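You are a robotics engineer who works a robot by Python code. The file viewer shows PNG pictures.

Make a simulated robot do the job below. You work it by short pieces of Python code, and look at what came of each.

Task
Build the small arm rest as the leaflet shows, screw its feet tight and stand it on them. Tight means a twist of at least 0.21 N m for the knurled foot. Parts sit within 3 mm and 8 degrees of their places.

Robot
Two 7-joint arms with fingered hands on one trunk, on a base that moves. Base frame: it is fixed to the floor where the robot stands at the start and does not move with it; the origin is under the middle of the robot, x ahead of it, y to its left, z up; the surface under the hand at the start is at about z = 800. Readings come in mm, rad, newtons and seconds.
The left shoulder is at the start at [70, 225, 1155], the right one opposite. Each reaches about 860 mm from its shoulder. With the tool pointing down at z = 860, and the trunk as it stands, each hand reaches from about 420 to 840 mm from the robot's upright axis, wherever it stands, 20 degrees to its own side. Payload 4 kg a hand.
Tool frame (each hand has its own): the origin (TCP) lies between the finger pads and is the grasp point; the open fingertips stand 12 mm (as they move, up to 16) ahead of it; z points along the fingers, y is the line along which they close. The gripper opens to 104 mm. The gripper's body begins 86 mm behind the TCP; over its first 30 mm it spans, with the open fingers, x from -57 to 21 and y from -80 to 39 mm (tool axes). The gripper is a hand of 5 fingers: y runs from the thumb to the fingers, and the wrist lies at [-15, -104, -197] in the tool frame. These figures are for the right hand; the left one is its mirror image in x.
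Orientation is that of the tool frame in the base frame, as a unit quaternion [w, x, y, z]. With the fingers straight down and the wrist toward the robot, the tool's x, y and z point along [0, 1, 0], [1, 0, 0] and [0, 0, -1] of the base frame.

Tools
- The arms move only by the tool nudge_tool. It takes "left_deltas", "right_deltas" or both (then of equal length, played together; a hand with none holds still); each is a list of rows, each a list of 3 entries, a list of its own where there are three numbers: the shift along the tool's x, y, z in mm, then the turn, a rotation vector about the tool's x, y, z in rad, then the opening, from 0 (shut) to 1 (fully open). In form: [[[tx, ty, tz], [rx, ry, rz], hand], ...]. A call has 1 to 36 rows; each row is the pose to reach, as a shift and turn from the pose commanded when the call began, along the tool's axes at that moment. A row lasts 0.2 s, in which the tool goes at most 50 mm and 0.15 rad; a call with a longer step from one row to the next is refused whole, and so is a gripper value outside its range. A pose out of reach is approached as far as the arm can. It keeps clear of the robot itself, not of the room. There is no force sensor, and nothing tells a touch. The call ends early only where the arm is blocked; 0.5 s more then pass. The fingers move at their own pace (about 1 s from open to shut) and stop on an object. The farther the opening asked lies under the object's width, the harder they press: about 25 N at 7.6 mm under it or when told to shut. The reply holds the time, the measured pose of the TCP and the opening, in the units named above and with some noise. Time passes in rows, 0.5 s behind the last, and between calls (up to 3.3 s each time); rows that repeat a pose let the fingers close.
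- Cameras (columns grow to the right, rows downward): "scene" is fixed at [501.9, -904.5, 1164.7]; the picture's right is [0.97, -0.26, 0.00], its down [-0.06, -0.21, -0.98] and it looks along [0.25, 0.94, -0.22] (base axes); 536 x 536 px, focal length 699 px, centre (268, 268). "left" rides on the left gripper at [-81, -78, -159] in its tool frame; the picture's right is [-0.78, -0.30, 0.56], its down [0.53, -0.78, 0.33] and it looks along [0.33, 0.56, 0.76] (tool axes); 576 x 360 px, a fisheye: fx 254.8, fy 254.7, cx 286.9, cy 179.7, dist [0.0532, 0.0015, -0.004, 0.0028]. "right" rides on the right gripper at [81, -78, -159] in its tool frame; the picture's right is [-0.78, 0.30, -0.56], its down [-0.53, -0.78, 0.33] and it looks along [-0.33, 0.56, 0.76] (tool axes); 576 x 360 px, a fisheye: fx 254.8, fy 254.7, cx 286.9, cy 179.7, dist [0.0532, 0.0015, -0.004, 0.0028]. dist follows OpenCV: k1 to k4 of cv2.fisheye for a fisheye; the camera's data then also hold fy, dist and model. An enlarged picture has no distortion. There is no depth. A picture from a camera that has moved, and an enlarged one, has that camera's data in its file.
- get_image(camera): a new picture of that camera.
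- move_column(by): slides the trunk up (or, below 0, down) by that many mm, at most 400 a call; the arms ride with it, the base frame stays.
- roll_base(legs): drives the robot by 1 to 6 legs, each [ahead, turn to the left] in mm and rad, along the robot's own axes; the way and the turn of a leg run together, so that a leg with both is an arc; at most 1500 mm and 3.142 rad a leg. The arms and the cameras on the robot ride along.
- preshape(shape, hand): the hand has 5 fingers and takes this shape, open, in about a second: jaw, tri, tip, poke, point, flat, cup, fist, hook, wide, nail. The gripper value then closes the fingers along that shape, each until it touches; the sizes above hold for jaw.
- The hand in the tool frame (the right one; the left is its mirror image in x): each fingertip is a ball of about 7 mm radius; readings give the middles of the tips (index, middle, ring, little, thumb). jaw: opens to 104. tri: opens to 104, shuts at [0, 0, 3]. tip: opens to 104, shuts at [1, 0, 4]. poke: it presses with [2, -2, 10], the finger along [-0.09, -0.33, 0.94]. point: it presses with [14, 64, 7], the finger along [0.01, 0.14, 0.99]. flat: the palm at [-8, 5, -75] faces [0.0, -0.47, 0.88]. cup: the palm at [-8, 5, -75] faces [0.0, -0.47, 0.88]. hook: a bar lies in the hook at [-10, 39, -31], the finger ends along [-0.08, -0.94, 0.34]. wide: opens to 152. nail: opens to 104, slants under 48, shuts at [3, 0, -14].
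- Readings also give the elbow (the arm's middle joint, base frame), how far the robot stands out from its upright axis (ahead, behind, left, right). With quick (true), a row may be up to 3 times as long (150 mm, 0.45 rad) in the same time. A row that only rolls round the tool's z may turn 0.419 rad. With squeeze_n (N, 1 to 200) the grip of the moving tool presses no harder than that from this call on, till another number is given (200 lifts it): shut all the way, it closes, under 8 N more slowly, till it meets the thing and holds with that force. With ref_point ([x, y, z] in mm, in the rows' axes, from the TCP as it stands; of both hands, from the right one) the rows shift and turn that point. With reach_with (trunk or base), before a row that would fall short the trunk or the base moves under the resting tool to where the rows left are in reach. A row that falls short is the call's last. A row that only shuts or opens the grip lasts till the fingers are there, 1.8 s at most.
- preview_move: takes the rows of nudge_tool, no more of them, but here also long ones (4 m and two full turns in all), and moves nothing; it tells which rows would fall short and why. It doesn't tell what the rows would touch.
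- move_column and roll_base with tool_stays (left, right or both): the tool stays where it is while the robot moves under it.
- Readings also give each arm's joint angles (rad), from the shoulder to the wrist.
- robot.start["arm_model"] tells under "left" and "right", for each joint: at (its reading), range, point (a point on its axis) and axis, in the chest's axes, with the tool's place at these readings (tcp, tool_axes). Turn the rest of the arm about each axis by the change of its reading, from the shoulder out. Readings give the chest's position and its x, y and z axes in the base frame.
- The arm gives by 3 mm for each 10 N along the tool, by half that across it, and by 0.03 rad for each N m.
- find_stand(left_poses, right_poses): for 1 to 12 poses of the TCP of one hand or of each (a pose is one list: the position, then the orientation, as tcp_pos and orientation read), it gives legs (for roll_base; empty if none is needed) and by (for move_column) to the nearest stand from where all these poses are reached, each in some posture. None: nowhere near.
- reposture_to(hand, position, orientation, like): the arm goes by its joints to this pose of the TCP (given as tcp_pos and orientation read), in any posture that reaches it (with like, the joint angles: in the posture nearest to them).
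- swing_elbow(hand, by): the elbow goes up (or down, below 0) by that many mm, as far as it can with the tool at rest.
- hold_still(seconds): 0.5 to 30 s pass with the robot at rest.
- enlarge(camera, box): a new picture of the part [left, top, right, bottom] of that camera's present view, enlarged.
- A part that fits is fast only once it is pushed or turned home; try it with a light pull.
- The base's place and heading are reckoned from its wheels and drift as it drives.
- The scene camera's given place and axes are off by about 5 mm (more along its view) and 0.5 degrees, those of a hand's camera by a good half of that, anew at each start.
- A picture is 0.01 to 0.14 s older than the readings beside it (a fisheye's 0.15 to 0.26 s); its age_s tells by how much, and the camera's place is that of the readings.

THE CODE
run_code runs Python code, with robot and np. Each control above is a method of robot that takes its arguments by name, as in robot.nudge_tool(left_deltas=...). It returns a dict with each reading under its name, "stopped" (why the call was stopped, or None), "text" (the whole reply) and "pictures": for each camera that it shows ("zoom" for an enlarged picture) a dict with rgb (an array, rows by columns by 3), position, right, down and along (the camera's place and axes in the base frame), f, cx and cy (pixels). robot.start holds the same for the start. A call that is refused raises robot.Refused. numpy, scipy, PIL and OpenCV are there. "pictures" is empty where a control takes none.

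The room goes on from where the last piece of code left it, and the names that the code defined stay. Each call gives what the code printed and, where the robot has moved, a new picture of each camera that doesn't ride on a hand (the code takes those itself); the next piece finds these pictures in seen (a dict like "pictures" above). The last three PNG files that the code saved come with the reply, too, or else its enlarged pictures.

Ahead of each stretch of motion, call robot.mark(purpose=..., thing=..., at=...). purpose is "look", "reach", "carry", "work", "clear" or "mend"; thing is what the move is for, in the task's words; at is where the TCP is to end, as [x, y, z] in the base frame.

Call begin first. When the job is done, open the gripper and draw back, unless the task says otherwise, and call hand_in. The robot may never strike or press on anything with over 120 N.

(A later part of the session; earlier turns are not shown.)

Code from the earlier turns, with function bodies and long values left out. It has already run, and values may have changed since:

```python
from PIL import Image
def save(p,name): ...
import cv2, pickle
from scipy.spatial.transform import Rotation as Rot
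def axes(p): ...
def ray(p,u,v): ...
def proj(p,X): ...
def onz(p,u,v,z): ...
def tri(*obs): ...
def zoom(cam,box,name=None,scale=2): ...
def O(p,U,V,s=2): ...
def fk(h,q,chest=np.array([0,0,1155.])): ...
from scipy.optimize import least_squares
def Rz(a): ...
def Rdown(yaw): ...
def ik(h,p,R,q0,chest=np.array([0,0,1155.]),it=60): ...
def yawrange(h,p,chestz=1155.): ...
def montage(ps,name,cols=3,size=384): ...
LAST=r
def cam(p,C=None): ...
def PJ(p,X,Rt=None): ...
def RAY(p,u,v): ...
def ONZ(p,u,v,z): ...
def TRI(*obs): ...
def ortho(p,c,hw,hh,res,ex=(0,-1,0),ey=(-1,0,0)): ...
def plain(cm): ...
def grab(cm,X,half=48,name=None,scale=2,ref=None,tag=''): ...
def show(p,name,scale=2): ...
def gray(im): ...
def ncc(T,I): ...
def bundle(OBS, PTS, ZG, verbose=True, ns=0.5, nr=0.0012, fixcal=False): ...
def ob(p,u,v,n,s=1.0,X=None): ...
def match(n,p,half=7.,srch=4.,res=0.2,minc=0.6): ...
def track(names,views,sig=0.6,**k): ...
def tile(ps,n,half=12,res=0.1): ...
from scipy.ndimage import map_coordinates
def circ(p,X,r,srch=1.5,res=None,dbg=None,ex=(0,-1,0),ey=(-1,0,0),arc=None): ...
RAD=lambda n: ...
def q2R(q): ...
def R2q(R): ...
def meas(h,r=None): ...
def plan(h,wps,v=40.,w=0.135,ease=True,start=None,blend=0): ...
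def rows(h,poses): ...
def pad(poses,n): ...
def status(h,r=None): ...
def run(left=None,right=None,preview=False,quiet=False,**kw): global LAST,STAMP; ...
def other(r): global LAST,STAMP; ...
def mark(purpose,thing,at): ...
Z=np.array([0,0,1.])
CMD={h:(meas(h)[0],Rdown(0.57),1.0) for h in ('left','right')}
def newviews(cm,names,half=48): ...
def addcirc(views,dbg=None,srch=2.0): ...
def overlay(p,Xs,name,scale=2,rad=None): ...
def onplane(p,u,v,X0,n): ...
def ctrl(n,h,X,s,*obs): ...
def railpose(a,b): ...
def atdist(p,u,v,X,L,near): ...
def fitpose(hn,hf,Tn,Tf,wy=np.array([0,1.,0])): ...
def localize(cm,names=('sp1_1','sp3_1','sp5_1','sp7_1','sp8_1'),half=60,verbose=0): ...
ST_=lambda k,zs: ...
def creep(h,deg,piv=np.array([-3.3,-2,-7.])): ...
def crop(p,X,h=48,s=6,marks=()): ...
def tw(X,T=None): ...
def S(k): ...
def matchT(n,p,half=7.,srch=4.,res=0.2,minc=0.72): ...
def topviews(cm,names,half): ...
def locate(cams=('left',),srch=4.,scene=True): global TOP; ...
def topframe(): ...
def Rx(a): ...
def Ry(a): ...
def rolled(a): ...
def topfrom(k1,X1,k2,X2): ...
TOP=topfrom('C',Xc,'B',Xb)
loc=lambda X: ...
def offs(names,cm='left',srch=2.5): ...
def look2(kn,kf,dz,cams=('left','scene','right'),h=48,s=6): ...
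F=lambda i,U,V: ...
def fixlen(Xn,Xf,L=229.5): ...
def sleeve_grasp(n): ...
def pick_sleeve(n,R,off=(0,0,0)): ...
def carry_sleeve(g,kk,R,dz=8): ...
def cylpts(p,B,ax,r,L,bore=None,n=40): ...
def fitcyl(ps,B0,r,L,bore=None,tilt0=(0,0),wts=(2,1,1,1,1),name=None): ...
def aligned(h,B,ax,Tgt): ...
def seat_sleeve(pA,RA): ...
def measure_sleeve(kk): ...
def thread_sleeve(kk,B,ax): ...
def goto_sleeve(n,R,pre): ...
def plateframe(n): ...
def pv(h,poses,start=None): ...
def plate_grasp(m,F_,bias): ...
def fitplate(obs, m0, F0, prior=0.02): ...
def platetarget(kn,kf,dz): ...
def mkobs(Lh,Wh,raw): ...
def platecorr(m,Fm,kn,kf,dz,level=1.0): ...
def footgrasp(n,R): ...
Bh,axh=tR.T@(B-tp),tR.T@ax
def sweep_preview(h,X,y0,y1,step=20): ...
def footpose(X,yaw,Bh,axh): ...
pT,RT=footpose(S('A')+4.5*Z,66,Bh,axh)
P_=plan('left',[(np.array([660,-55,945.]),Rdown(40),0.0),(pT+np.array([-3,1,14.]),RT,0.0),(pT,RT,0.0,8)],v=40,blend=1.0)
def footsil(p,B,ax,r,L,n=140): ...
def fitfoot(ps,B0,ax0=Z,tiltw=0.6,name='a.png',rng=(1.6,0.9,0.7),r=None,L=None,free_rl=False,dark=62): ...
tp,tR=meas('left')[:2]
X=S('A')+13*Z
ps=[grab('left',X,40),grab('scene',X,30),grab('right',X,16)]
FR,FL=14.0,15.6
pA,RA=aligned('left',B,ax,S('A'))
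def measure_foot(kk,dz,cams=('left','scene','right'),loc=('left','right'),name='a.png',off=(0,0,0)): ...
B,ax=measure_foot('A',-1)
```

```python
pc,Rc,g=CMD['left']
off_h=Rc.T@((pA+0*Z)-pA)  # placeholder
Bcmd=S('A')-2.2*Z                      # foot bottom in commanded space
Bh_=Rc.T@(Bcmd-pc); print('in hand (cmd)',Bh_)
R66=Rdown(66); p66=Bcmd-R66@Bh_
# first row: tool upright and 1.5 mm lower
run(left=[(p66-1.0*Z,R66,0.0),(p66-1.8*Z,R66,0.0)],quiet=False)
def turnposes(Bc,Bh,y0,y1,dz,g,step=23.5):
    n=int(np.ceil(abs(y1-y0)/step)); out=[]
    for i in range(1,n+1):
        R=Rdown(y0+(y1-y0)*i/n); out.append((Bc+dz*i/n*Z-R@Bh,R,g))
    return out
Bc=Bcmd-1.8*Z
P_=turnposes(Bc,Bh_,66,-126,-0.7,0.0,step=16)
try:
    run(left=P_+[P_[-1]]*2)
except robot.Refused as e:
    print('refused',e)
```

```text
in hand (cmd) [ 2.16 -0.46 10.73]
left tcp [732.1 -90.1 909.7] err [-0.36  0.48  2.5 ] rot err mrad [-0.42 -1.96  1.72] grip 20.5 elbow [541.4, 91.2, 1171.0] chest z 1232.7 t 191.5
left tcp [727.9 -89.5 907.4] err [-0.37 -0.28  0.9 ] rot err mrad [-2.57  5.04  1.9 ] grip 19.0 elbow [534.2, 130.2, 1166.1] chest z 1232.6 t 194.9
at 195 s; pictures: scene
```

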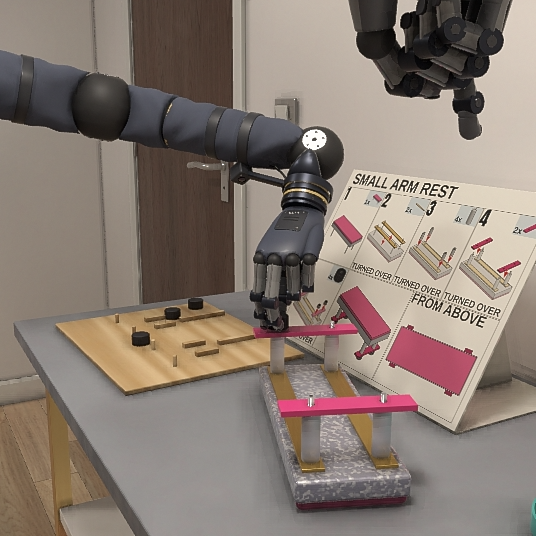

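```python
locate(('left','right'),srch=7)
B,ax=measure_foot('A',-4)
pS=grab('scene',S('A'),30,name='b.png',scale=2)
print(S('A'),LAST['left_fingertips'])
```

```text
top [26.53 -0.6  50.61] n {'scene': 15, 'left': 5, 'right': 63} rms 0.46 cam [-0.27 -2.8  -0.27 -0.2   0.42 -0.91  0.03  0.48 -0.01  0.7  -0.03  1.14]
top [26.53 -0.61 50.61] n {'scene': 15, 'left': 6, 'right': 63} rms 0.45 cam [-0.24 -2.75 -0.23 -0.29  0.36 -1.11  0.04  0.55 -0.05  0.68 -0.    1.07]
n [56, 42, 18] med res 0.16 r,L [14.  15.6]
bottom [-0.1   0.15 -5.06] tilt deg [0.16 2.23]
[727.38 -92.25 900.47] [[-8.9, 14.5, 4.3], [8.6, 17.3, 4.2], [24.6, -4.1, -66.2], [37.3, -6.5, -70.0], [-0.5, -17.9, 3.5]]
at 195 s; pictures: a.png, b.png
```

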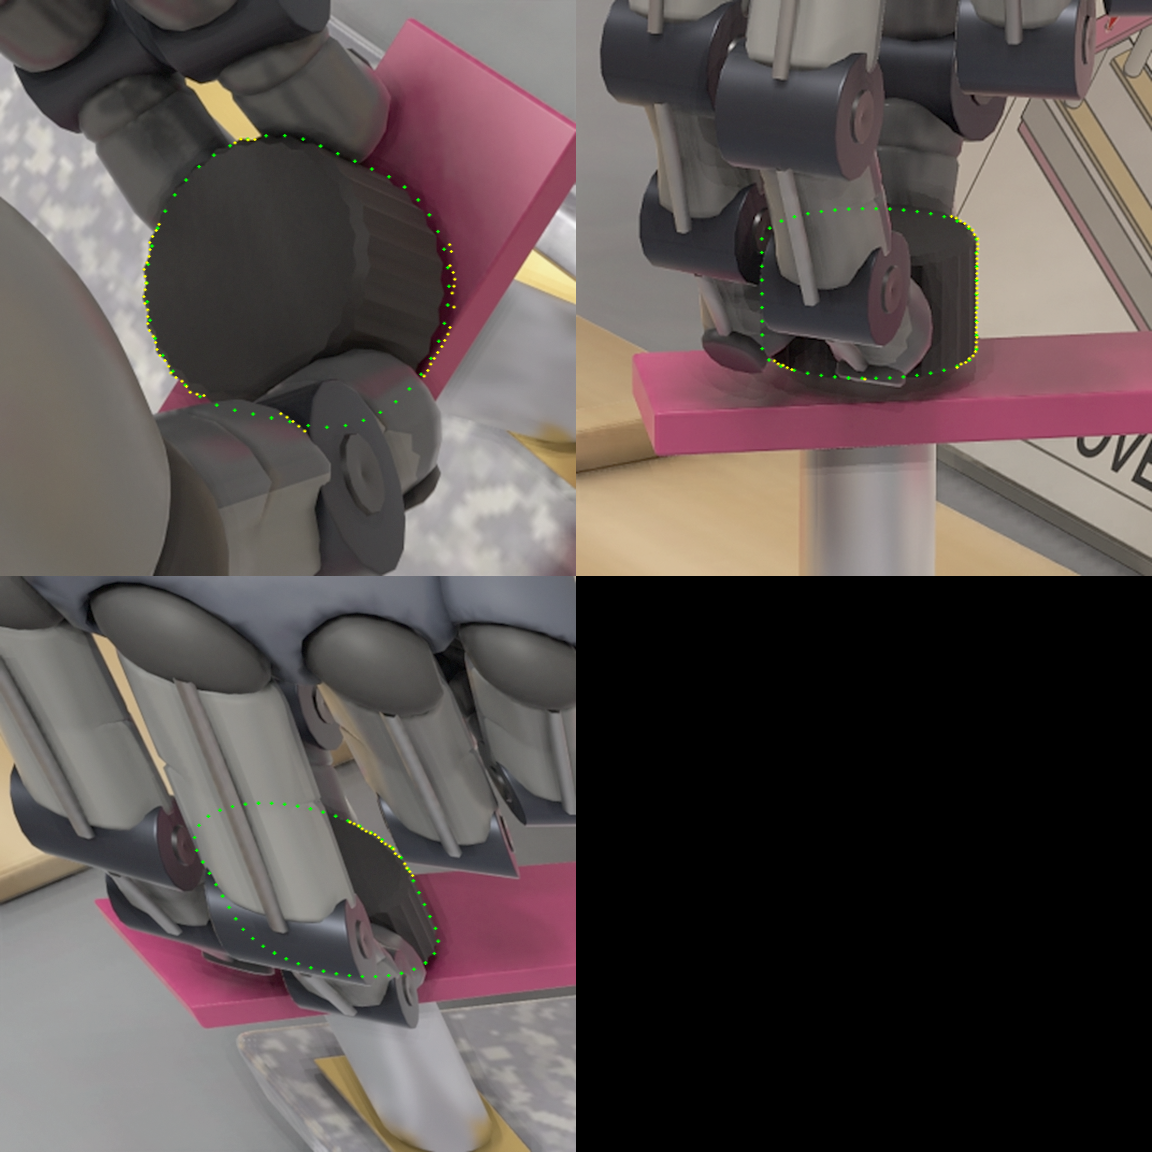

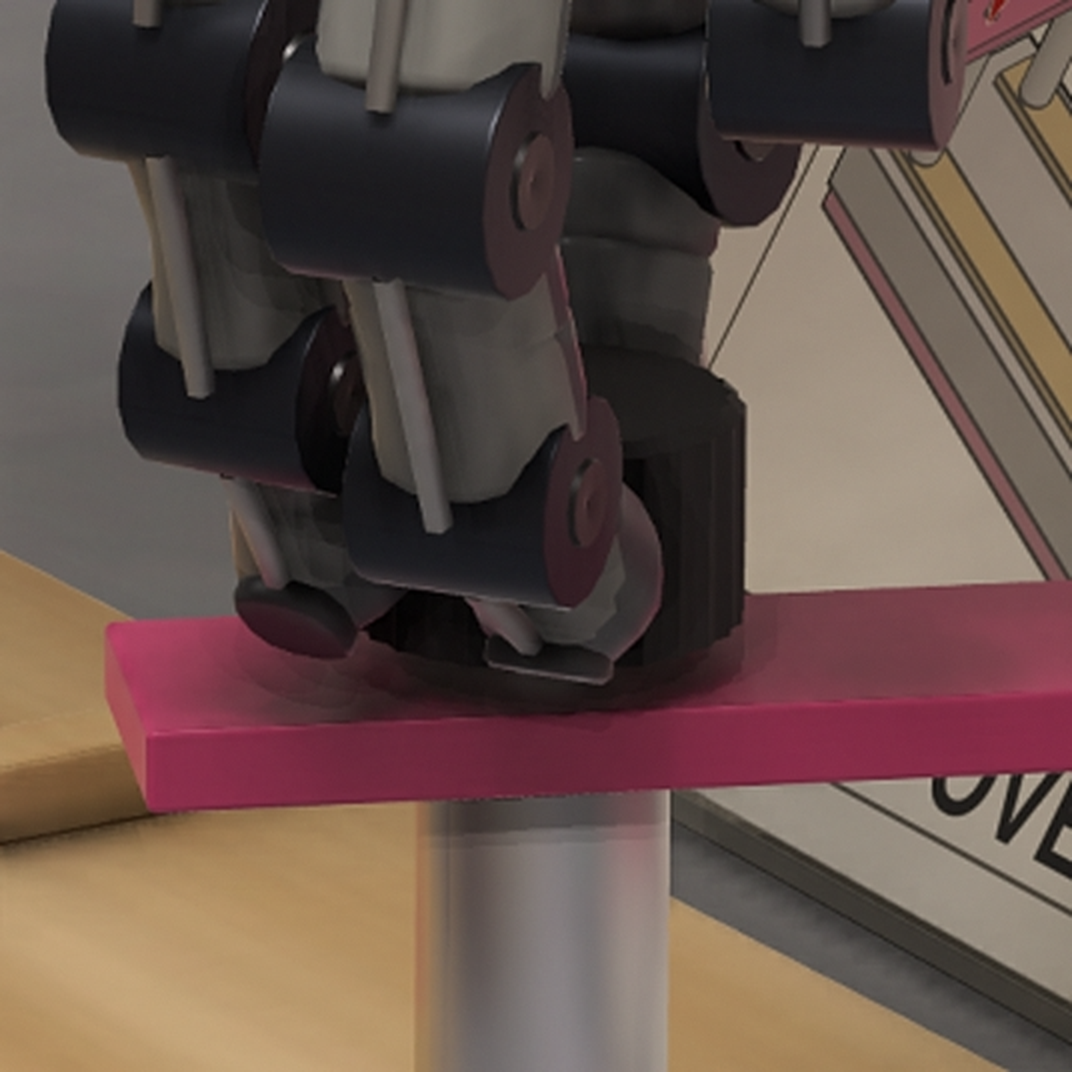

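```python
bL=np.array([1.3,1.1,0]); eL=np.array([-1.44,-1.24,0])
def axposes(X,e,b,y0,y1,z0,z1,g,step=23.9):
    n=max(1,int(np.ceil(abs(y1-y0)/step))); out=[]
    for i in range(1,n+1):
        R=Rdown(y0+(y1-y0)*i/n); p=X-e-R@b; p[2]=z0+(z1-z0)*i/n; out.append((p,R,g))
    return out
g37=37/104
pc,Rc,g=CMD['left']
P_=[(pc,Rc,g37)]+axposes(S('A'),eL,bL,-126,65,pc[2],908.7,g37)
try:
    run(left=P_+[P_[-1]])
except robot.Refused as e:
    print('refused',e)
B,ax=measure_foot('A',-5)
```

```text
left tcp [728.7 -91.4 911.4] err [-0.83  1.16  2.7 ] rot err mrad [ 1.52 -2.38  3.11] grip 37.1 elbow [543.8, 93.3, 1176.9] chest z 1236.1 t 198.7
top [26.52 -0.64 50.46] n {'scene': 15, 'left': 12, 'right': 63} rms 0.25 cam [ 0.53  0.04 -0.12 -0.2  -0.81  2.28 -0.2   0.24  0.18  1.37  0.4   0.37]
n [106, 54, 35] med res 0.2 r,L [14.  15.6]
bottom [ 0.01 -0.16 -5.36] tilt deg [-0.09  0.78]
at 199 s; pictures: scene, a.png
```

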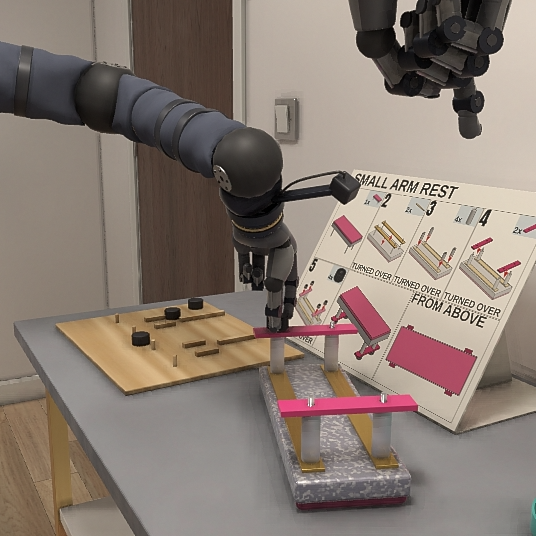

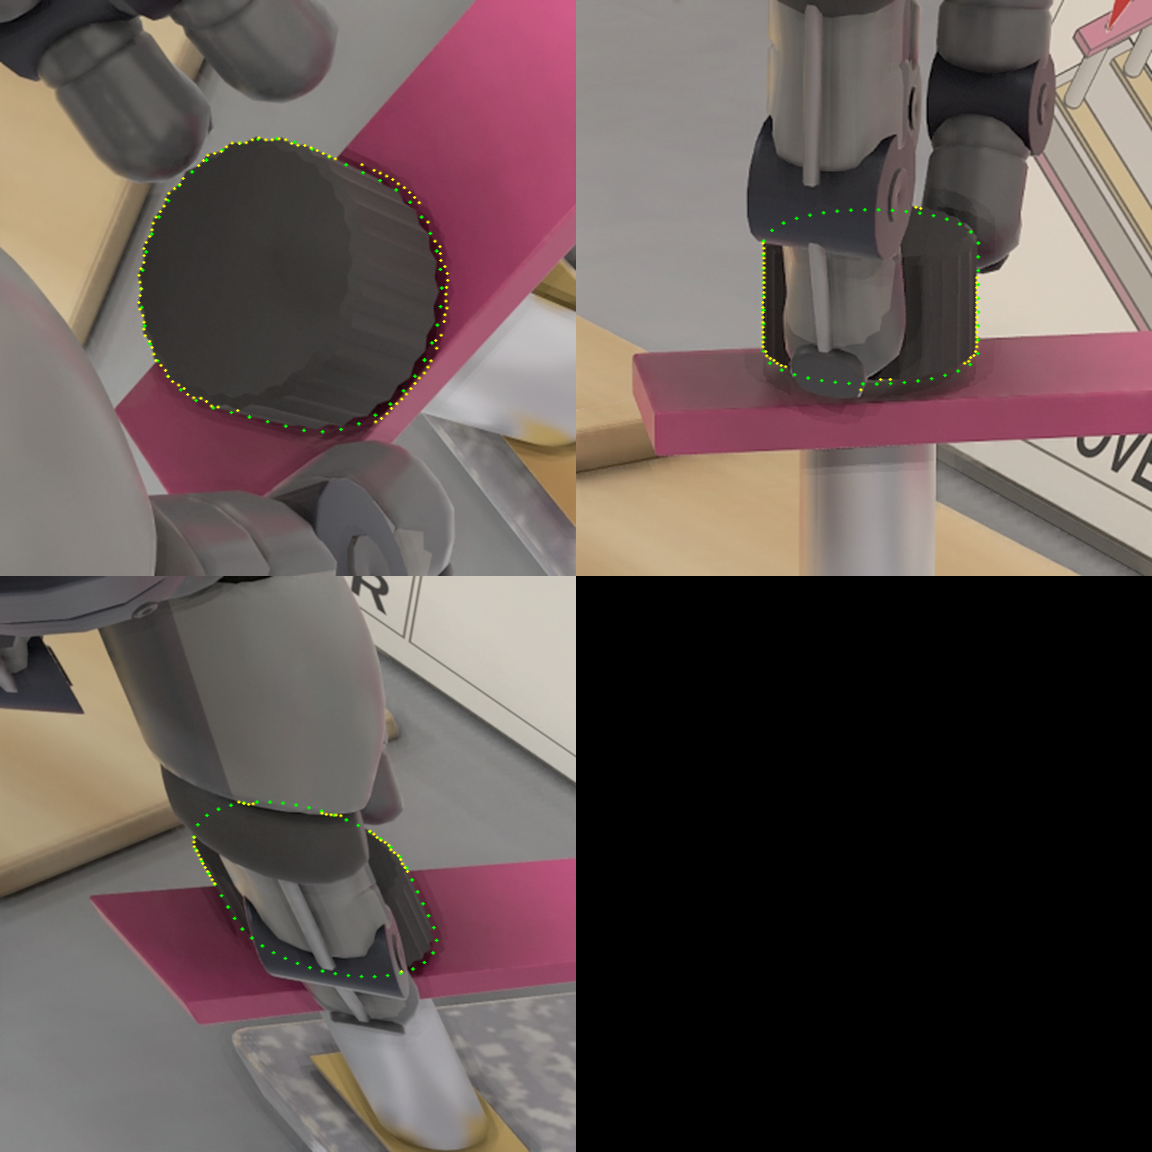

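```python
HIST=[]
def stroke(h,X,e,b,y0,y1,z,dz,sq=15,back=True,gopen=g37,zback=None):
    pc,Rc,g=CMD[h]
    P_=[(pc,Rc,0.0)]+axposes(X,e,b,y0,y1,z,z+dz,0.0)
    run(**{h:P_+[P_[-1]]},squeeze_n=sq)
    HIST.append((h,y1,LAST[h+'_tcp_pos'],LAST[h+'_fingertips']))
    if back:
        pc,Rc,g=CMD[h]
        P_=[(pc,Rc,gopen)]+axposes(X,e,b,y1,y0,z+dz,z+dz if zback is None else zback,gopen)
        run(**{h:P_+[P_[-1]]})
stroke('left',S('A'),eL,bL,65,-126,908.7,0.0,zback=907.8)
B,ax=measure_foot('A',-6)
```

```text
left tcp [726.8 -90.5 909.6] err [-1.62 -1.12  0.9 ] rot err mrad [-2.57  5.04  8.23] grip 18.7 elbow [529.1, 131.4, 1154.4] chest z 1235.6 t 202.7
left tcp [729.8 -92.1 909.4] err [0.26 0.48 1.6 ] rot err mrad [-2.82 -3.47  3.11] grip 35.7 elbow [540.0, 90.1, 1182.9] chest z 1234.3 t 206.5
top [26.18 -0.9  49.74] n {'scene': 16, 'left': 11, 'right': 63} rms 0.22 cam [ 0.26 -0.55  0.13 -0.64 -0.47  1.55 -0.14  0.13  0.17  1.11  0.2   0.29]
n [108, 61, 36] med res 0.24 r,L [14.  15.6]
bottom [ 0.38  1.41 -7.47] tilt deg [-1.55 -3.98]
at 206 s; pictures: scene, a.png
```

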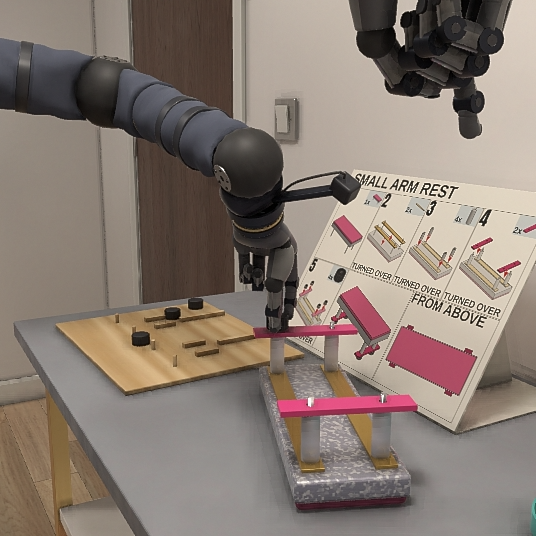

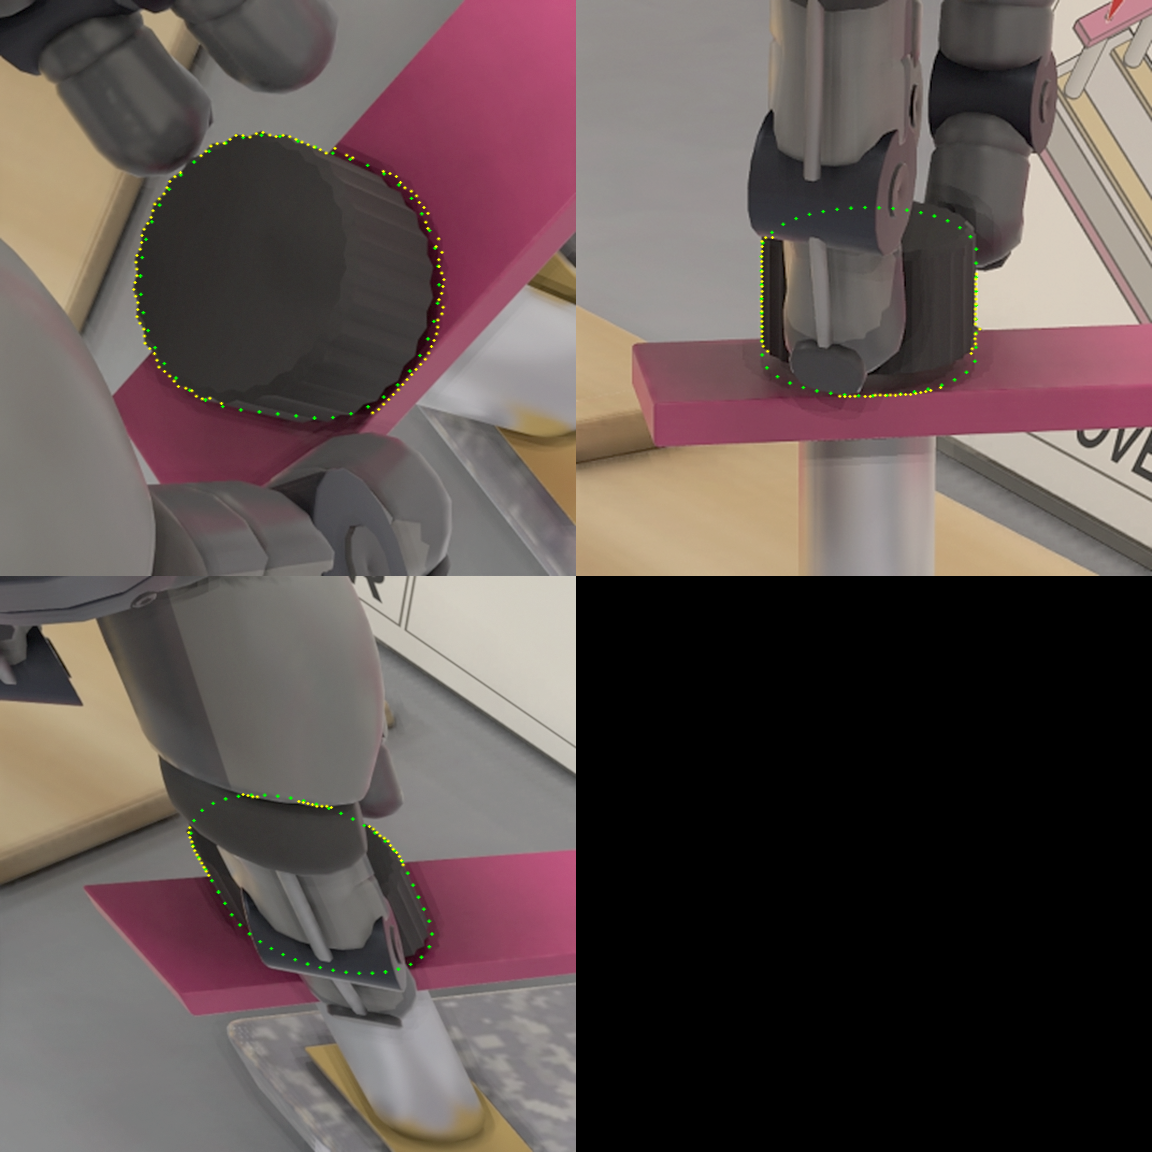

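```python
def footgauge(kk,name='b.png',half=16):
    X=S(kk); p=grab('scene',X,half)
    R_,t_=cam(p); v=t_-X; v[2]=0; v/=np.linalg.norm(v); w=np.cross(Z,v)
    im=cv2.resize(p['rgb'],None,fx=2,fy=2,interpolation=cv2.INTER_CUBIC); im=(255*np.clip(im/150.,0,1)**0.7).astype(np.uint8)
    th=np.radians(np.arange(-90,91,7.5))
    for z_,col,r_ in ((-8.17,(0,255,0),FR),(-8.17+FL,(0,255,0),FR-0.6)):
        for t in (th if z_<0 else np.r_[th,th+np.pi]):
            u_,v_=PJ(p,X+z_*Z+r_*(np.cos(t)*v+np.sin(t)*w))*2; cv2.circle(im,(int(u_*8),int(v_*8)),12,col,-1,cv2.LINE_AA,3)
    print('px per mm',np.round((PJ(p,X)-PJ(p,X+Z))[1]*2,1))
    Image.fromarray(im).save(name); return p
_=footgauge('A')
```

```text
px per mm 24.5
at 206 s; pictures: b.png
```

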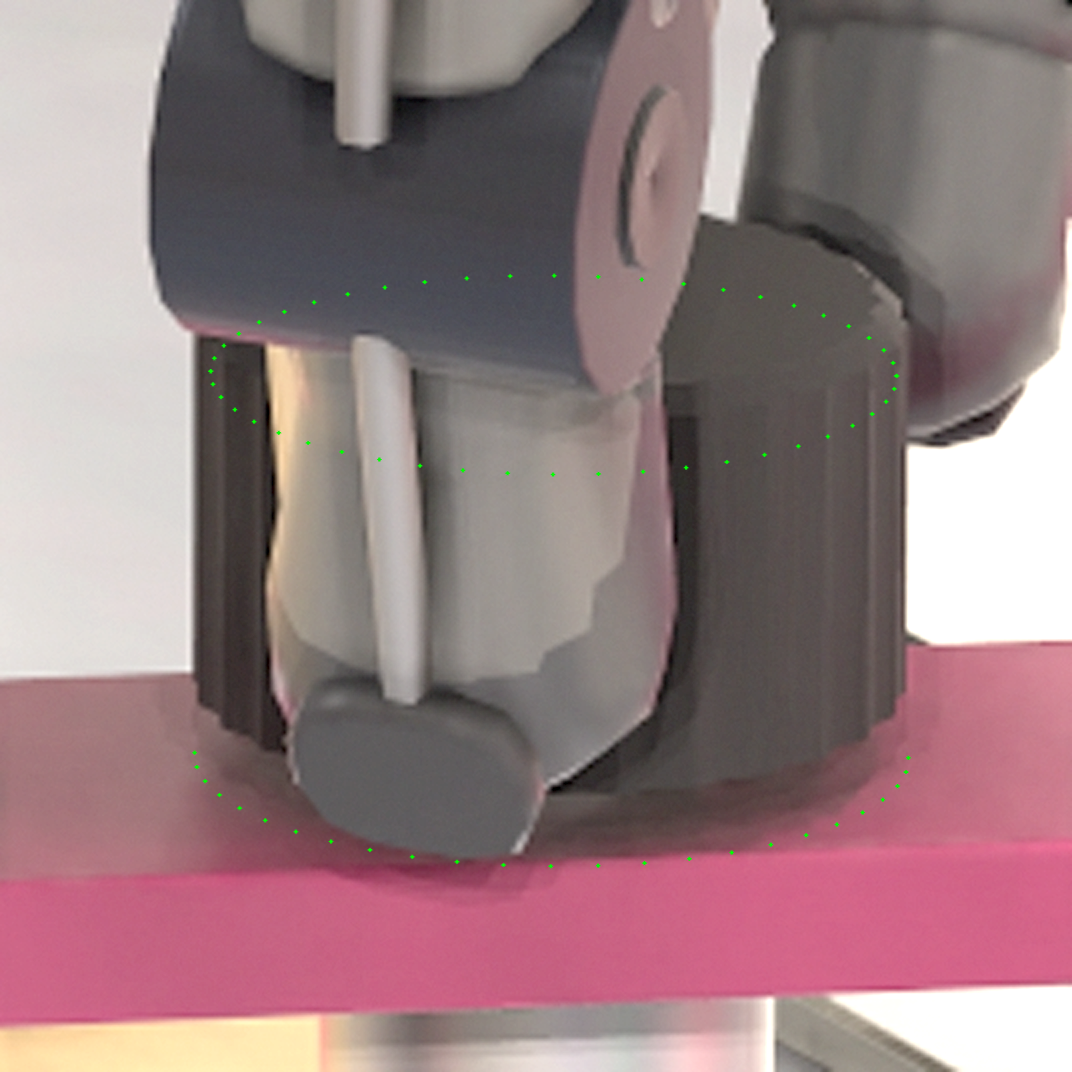

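```python
stroke('left',S('A'),eL,bL,65,-126,907.8,0.0,zback=907.2)
locate(('right',))
_=footgauge('A')
```

```text
left tcp [728.8 -89.4 907.8] err [0.63 0.23 0.  ] rot err mrad [-3.23  9.46 -1.9 ] grip 18.2 elbow [531.5, 131.5, 1154.7] chest z 1233.7 t 210.3
left tcp [729.7 -92.7 909.1] err [0.41 0.13 1.9 ] rot err mrad [-1.52  2.39  0.73] grip 36.6 elbow [532.3, 91.7, 1139.6] chest z 1234.9 t 214.0
top [25.95  0.21 46.24] n {'scene': 16, 'right': 63} rms 0.16 cam [-0.19  0.07  0.24  1.21  0.26  0.46]
px per mm 24.4
at 214 s; pictures: scene, b.png
```

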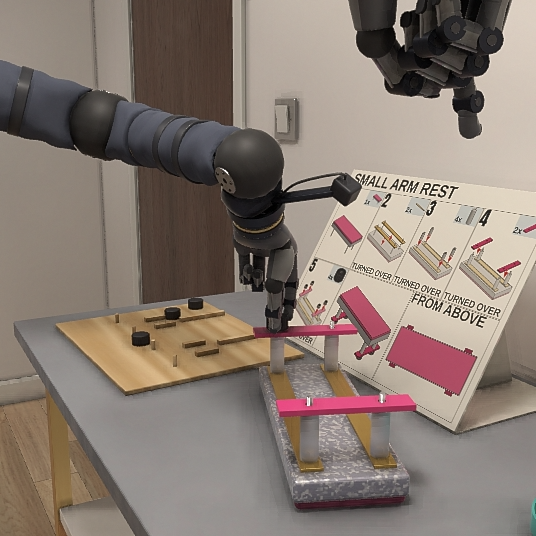

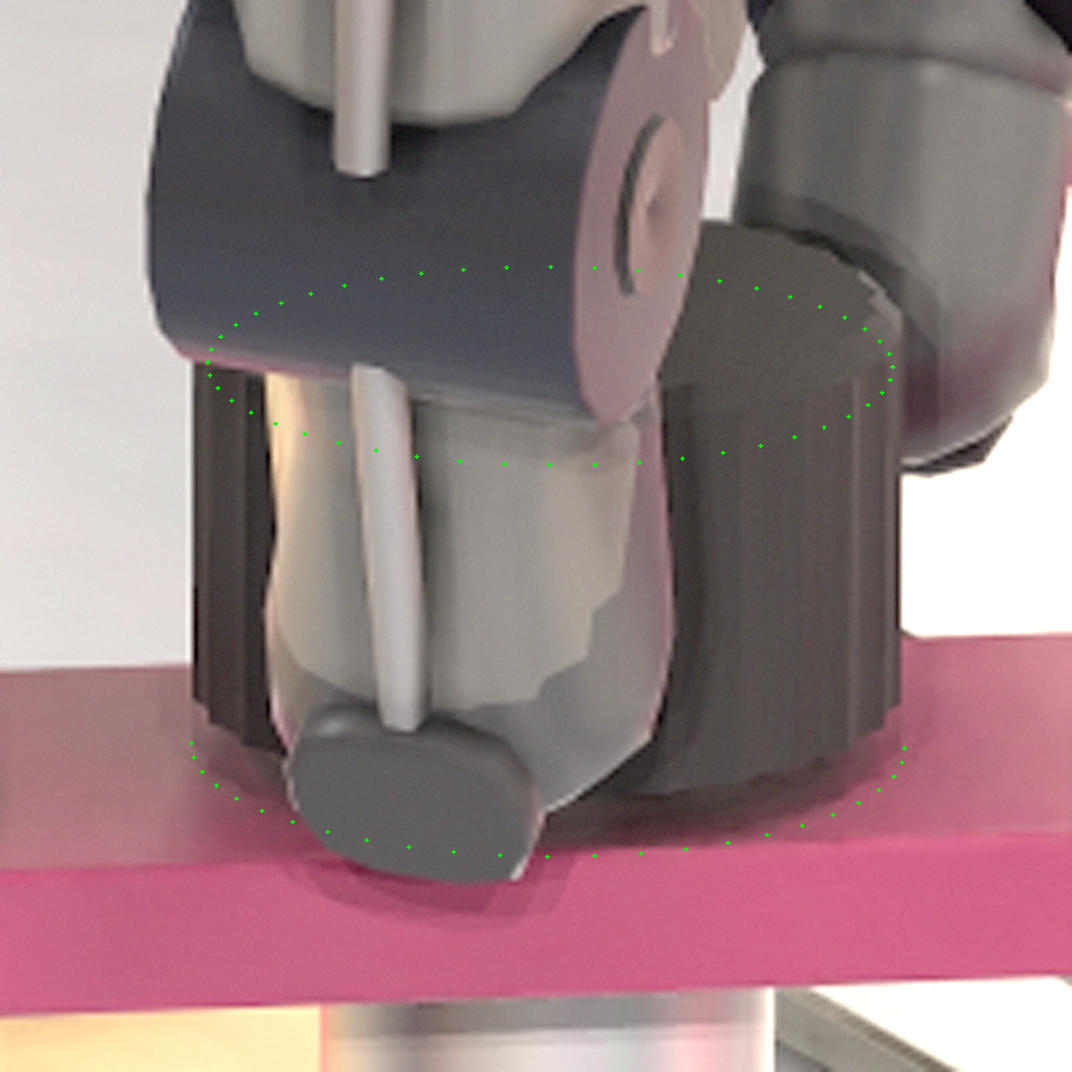

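```python
mCD=(S('C')+S('D'))/2
RS_=Rdown(95); tipR=np.array([14.3,63.4,7.1])
pS_=np.array([mCD[0],mCD[1],892.3])-RS_@tipR; print(pS_)
Rp=plan('right',[(pS_+np.array([-5,-15,60.]),RS_,1.0),(pS_+Z*14,RS_,1.0,18)],v=45,blend=1.0)
print(len(Rp))
run(right=Rp,preview=True)
pc,Rc,g=CMD['left']
Lp=[(pc,Rc,0.0)]*2+axposes(S('A'),eL,bL,65,-126,907.2,907.2,0.0,step=20)
Lp+=[Lp[-1]]
print(len(Lp))
```

```text
[ 751.82 -385.19  899.4 ]
15
15 rows: every row is in reach
right fingertips at the last pose, as now bent (base frame): [[732.0, -323.0, 914.0], [762.0, -391.0, 971.0], [778.0, -393.0, 977.0], [790.0, -392.0, 981.0], [731.0, -356.0, 941.0]]
13
at 214 s; pictures: scene
```

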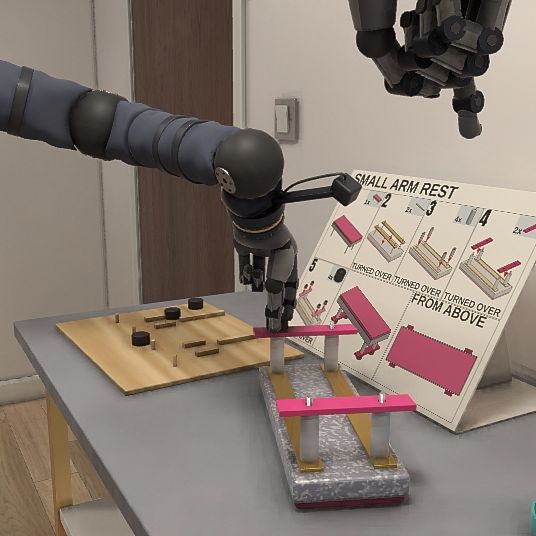

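```python
Lp=[(pc,Rc,0.0)]+Lp; Lp+=[Lp[-1]]*(len(Rp)-len(Lp))
run(left=Lp,right=Rp,squeeze_n=15)
pc,Rc,g=CMD['left']
Lp=[(pc,Rc,g37)]+axposes(S('A'),eL,bL,-126,65,907.2,906.7,g37)
run(left=Lp+[Lp[-1]])
locate(('left','right'))
pS=grab('scene',np.array([mCD[0],mCD[1],905]),80,name='a.png',scale=2)
_=footgauge('A')
```

```text
left tcp [728.6 -91.3 908.4] err [ 0.25 -2.86  1.2 ] rot err mrad [-1.28  2.52  4.42] grip 21.5 elbow [532.2, 134.6, 1158.3] chest z 1233.1 t 217.7
right tcp [ 751.8 -386.6  913.9] err [-0.02 -1.41  0.5 ] rot err mrad [-4.   -0.17  0.76] grip 0.0 elbow [469.1, -545.0, 1088.2] chest z 1233.1 t 217.7
left tcp [729.4 -91.1 908.9] err [-0.07  0.54  2.2 ] rot err mrad [-1.52  2.39 -1.22] grip 38.3 elbow [543.6, 94.0, 1175.6] chest z 1236.5 t 221.5
top [28.1  -3.28 38.51] n {'scene': 0, 'left': 0, 'right': 2} rms 0.22 cam [ 0.   -0.    0.    0.    0.    0.   -0.02  0.03  0.04  0.15  0.01  0.07]
px per mm 24.5
at 221 s; pictures: scene, a.png, b.png
```

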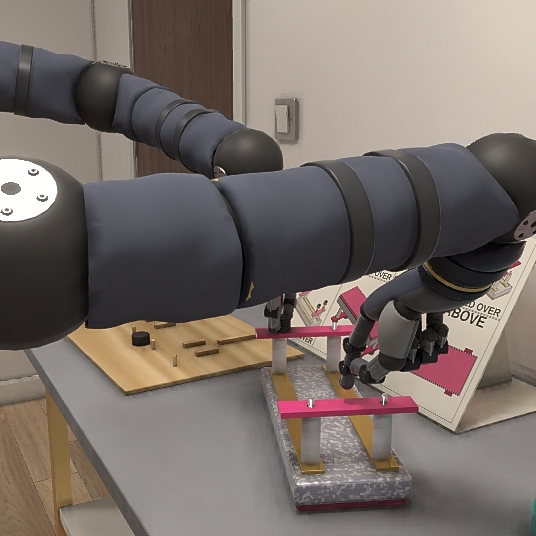

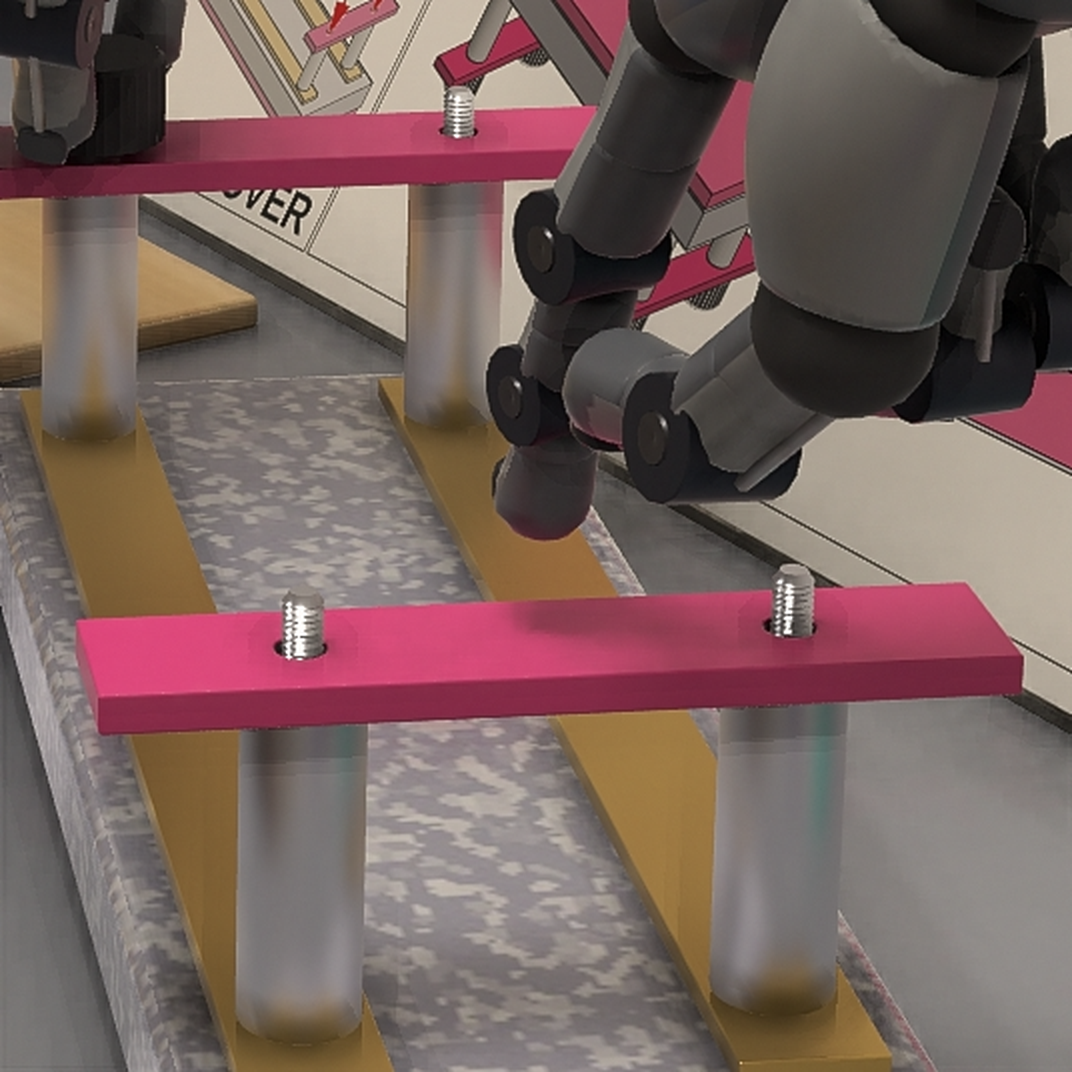

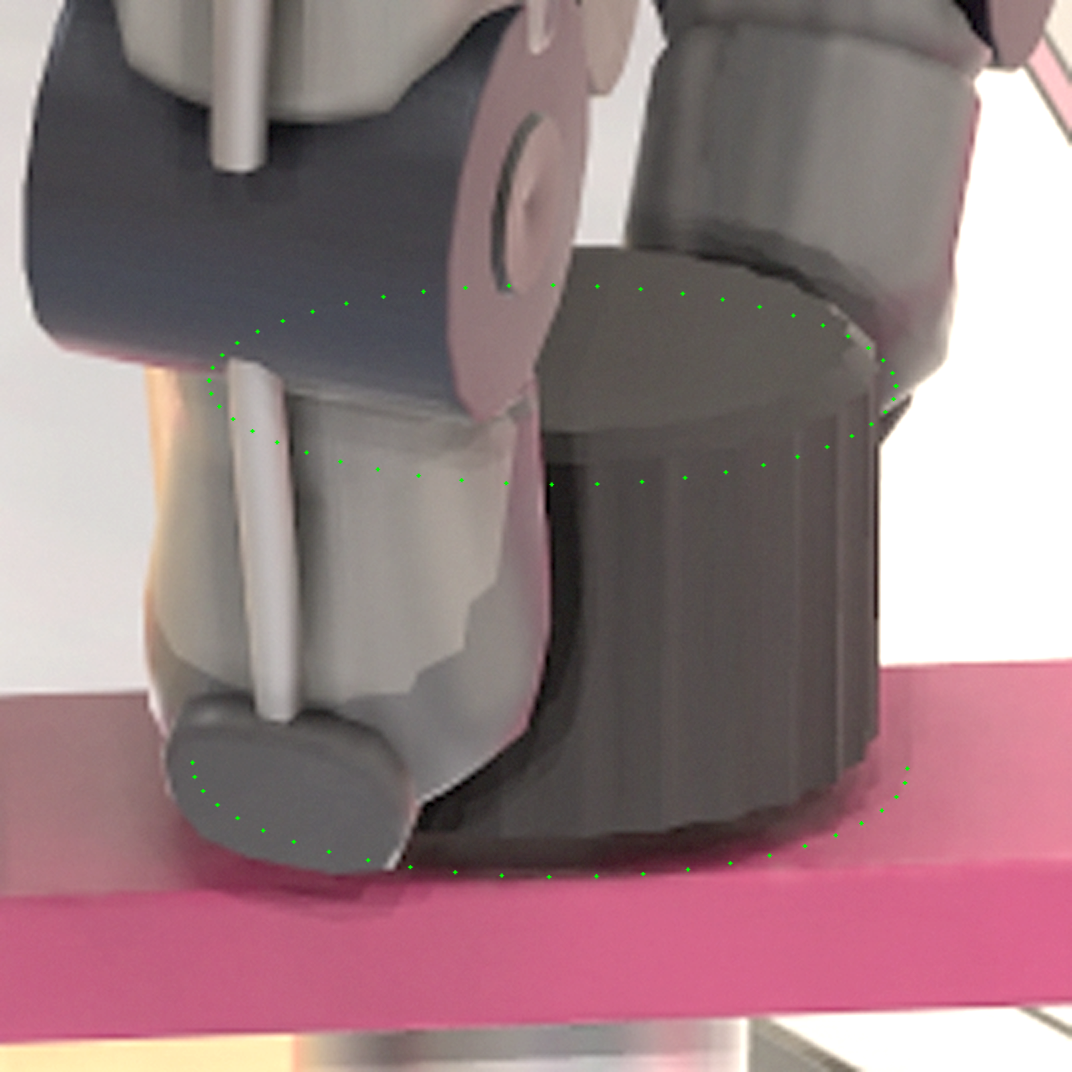

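```python
def reloc(cams=('left','right'),T0=None):
    global TOP
    if T0 is not None: TOP=np.array(T0,float)
    locate((),srch=9); locate(cams)
reloc(T0=(28,-1,0.046))
print(S('A'),S('C'))
_=footgauge('A')
pl=plain('left'); Image.fromarray(pl['rgb']).resize((1152,720),Image.LANCZOS).save('l.png')
pr=plain('right'); Image.fromarray(pr['rgb']).resize((1152,720),Image.LANCZOS).save('r.png')
```

```text
top [26.95 -3.99 39.84] n {'scene': 16} rms 0.24 cam []
top [26.95 -4.   39.71] n {'scene': 16, 'left': 12, 'right': 44} rms 0.39 cam [ 0.33  0.38 -0.64  0.22 -0.57  2.46 -0.84  0.28 -0.37 -0.13  1.02  0.24]
[729.09 -95.43 900.47] [ 697.72 -322.75  900.47]
px per mm 24.5
at 221 s; pictures: b.png, l.png, r.png
```

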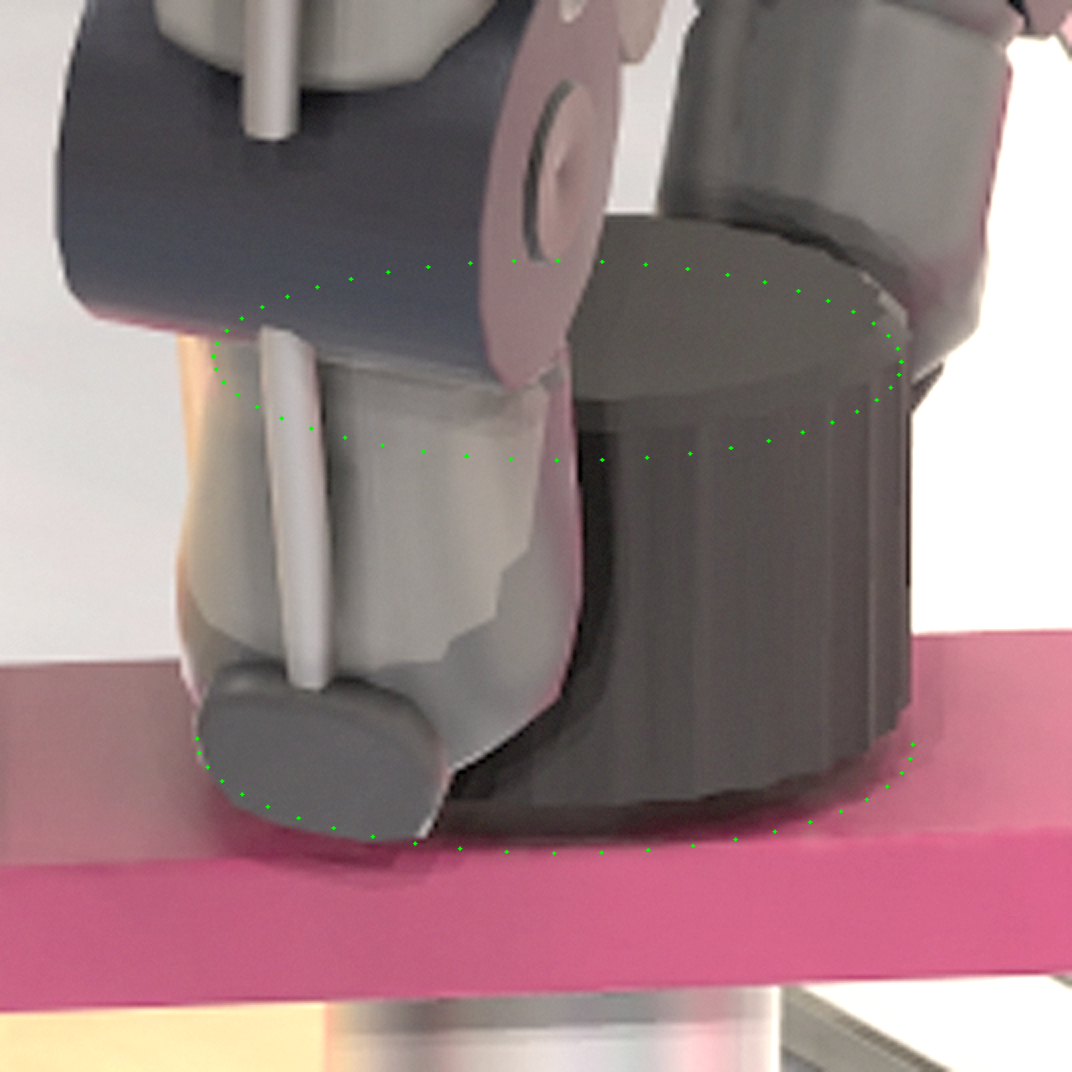

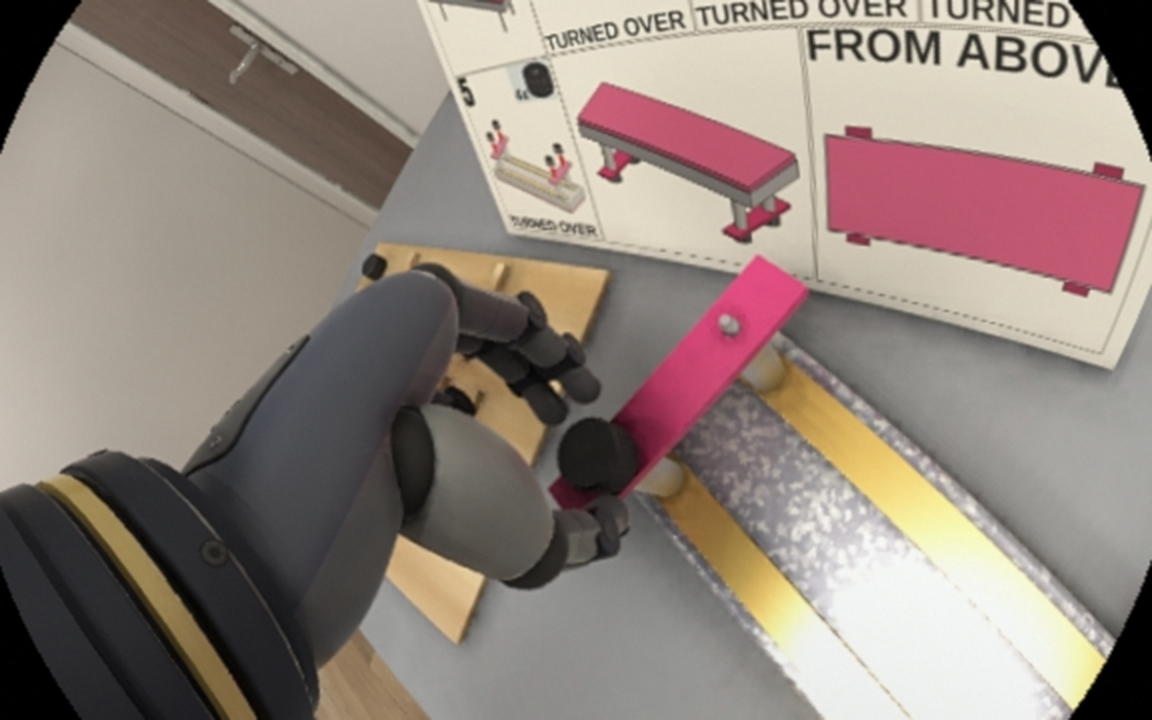

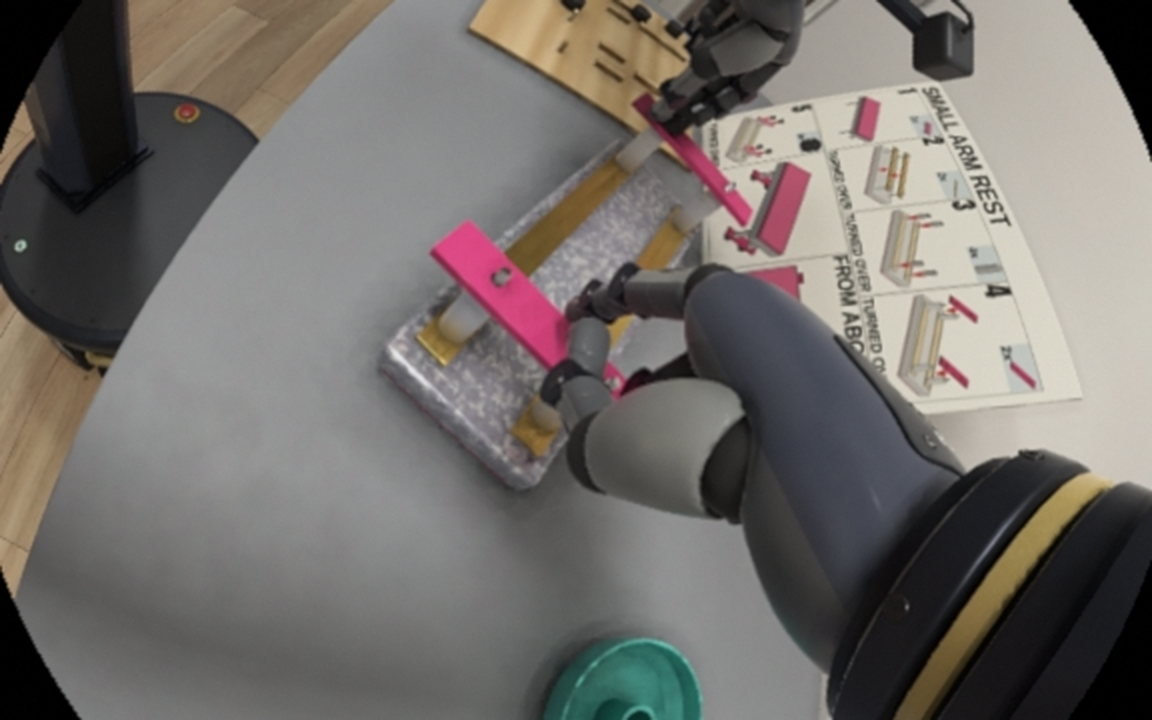

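```python
mCD=(S('C')+S('D'))/2
pS_=np.array([mCD[0],mCD[1],892.3])-RS_@tipR+np.array([0.5,1.2,0])
Rp=[(pS_+Z*z_,RS_,1.0) for z_ in (8,3,0,-2,-3.5,-3.5)]
pc,Rc,g=CMD['left']
pL0=axposes(S('A'),eL,bL,65,65,906.7,906.7,g37)[0]
mark('work','arm rest (steady it) and knurled foot',pL0[0])
run(left=[pL0]*len(Rp),right=Rp)
print(LAST['right_fingertips'][0])
stroke('left',S('A'),eL,bL,65,-126,906.7,0.0,zback=906.2)
reloc()
_=footgauge('A')
pS=grab('scene',np.array([mCD[0],mCD[1],905]),80,name='a.png',scale=2)
```

```text
left tcp [731.  -96.5 907.9] err [-0.24 -0.77  1.2 ] rot err mrad [-1.52  2.39 -3.17] grip 38.3 elbow [540.1, 89.6, 1178.3] chest z 1236.5 t 222.8
right tcp [ 752.1 -388.6  897.7] err [-0.48 -0.49  1.8 ] rot err mrad [0.   0.   0.76] grip 0.0 elbow [467.5, -541.8, 1087.4] chest z 1236.5 t 222.8
[14.3, 63.4, 0.1]
left tcp [730.6 -91.6 905.9] err [ 0.47  0.93 -0.8 ] rot err mrad [ 0.62  1.9  -0.  ] grip 19.6 elbow [532.5, 124.5, 1151.5] chest z 1233.0 t 227.1
left tcp [730.8 -94.7 909.3] err [-0.44  1.03  3.1 ] rot err mrad [ 0.87  3.9  -3.17] grip 35.9 elbow [542.6, 89.1, 1181.8] chest z 1234.6 t 231.5
top [27.11 -4.72 38.52] n {'scene': 16} rms 0.21 cam []
top [27.12 -4.75 38.6 ] n {'scene': 16, 'left': 11, 'right': 43} rms 0.51 cam [-1.46  1.04  1.16  1.83  1.55  1.26 -0.87  0.61  0.47  1.57  0.75 -0.39]
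px per mm 24.5
at 232 s; pictures: scene, b.png, a.png
```

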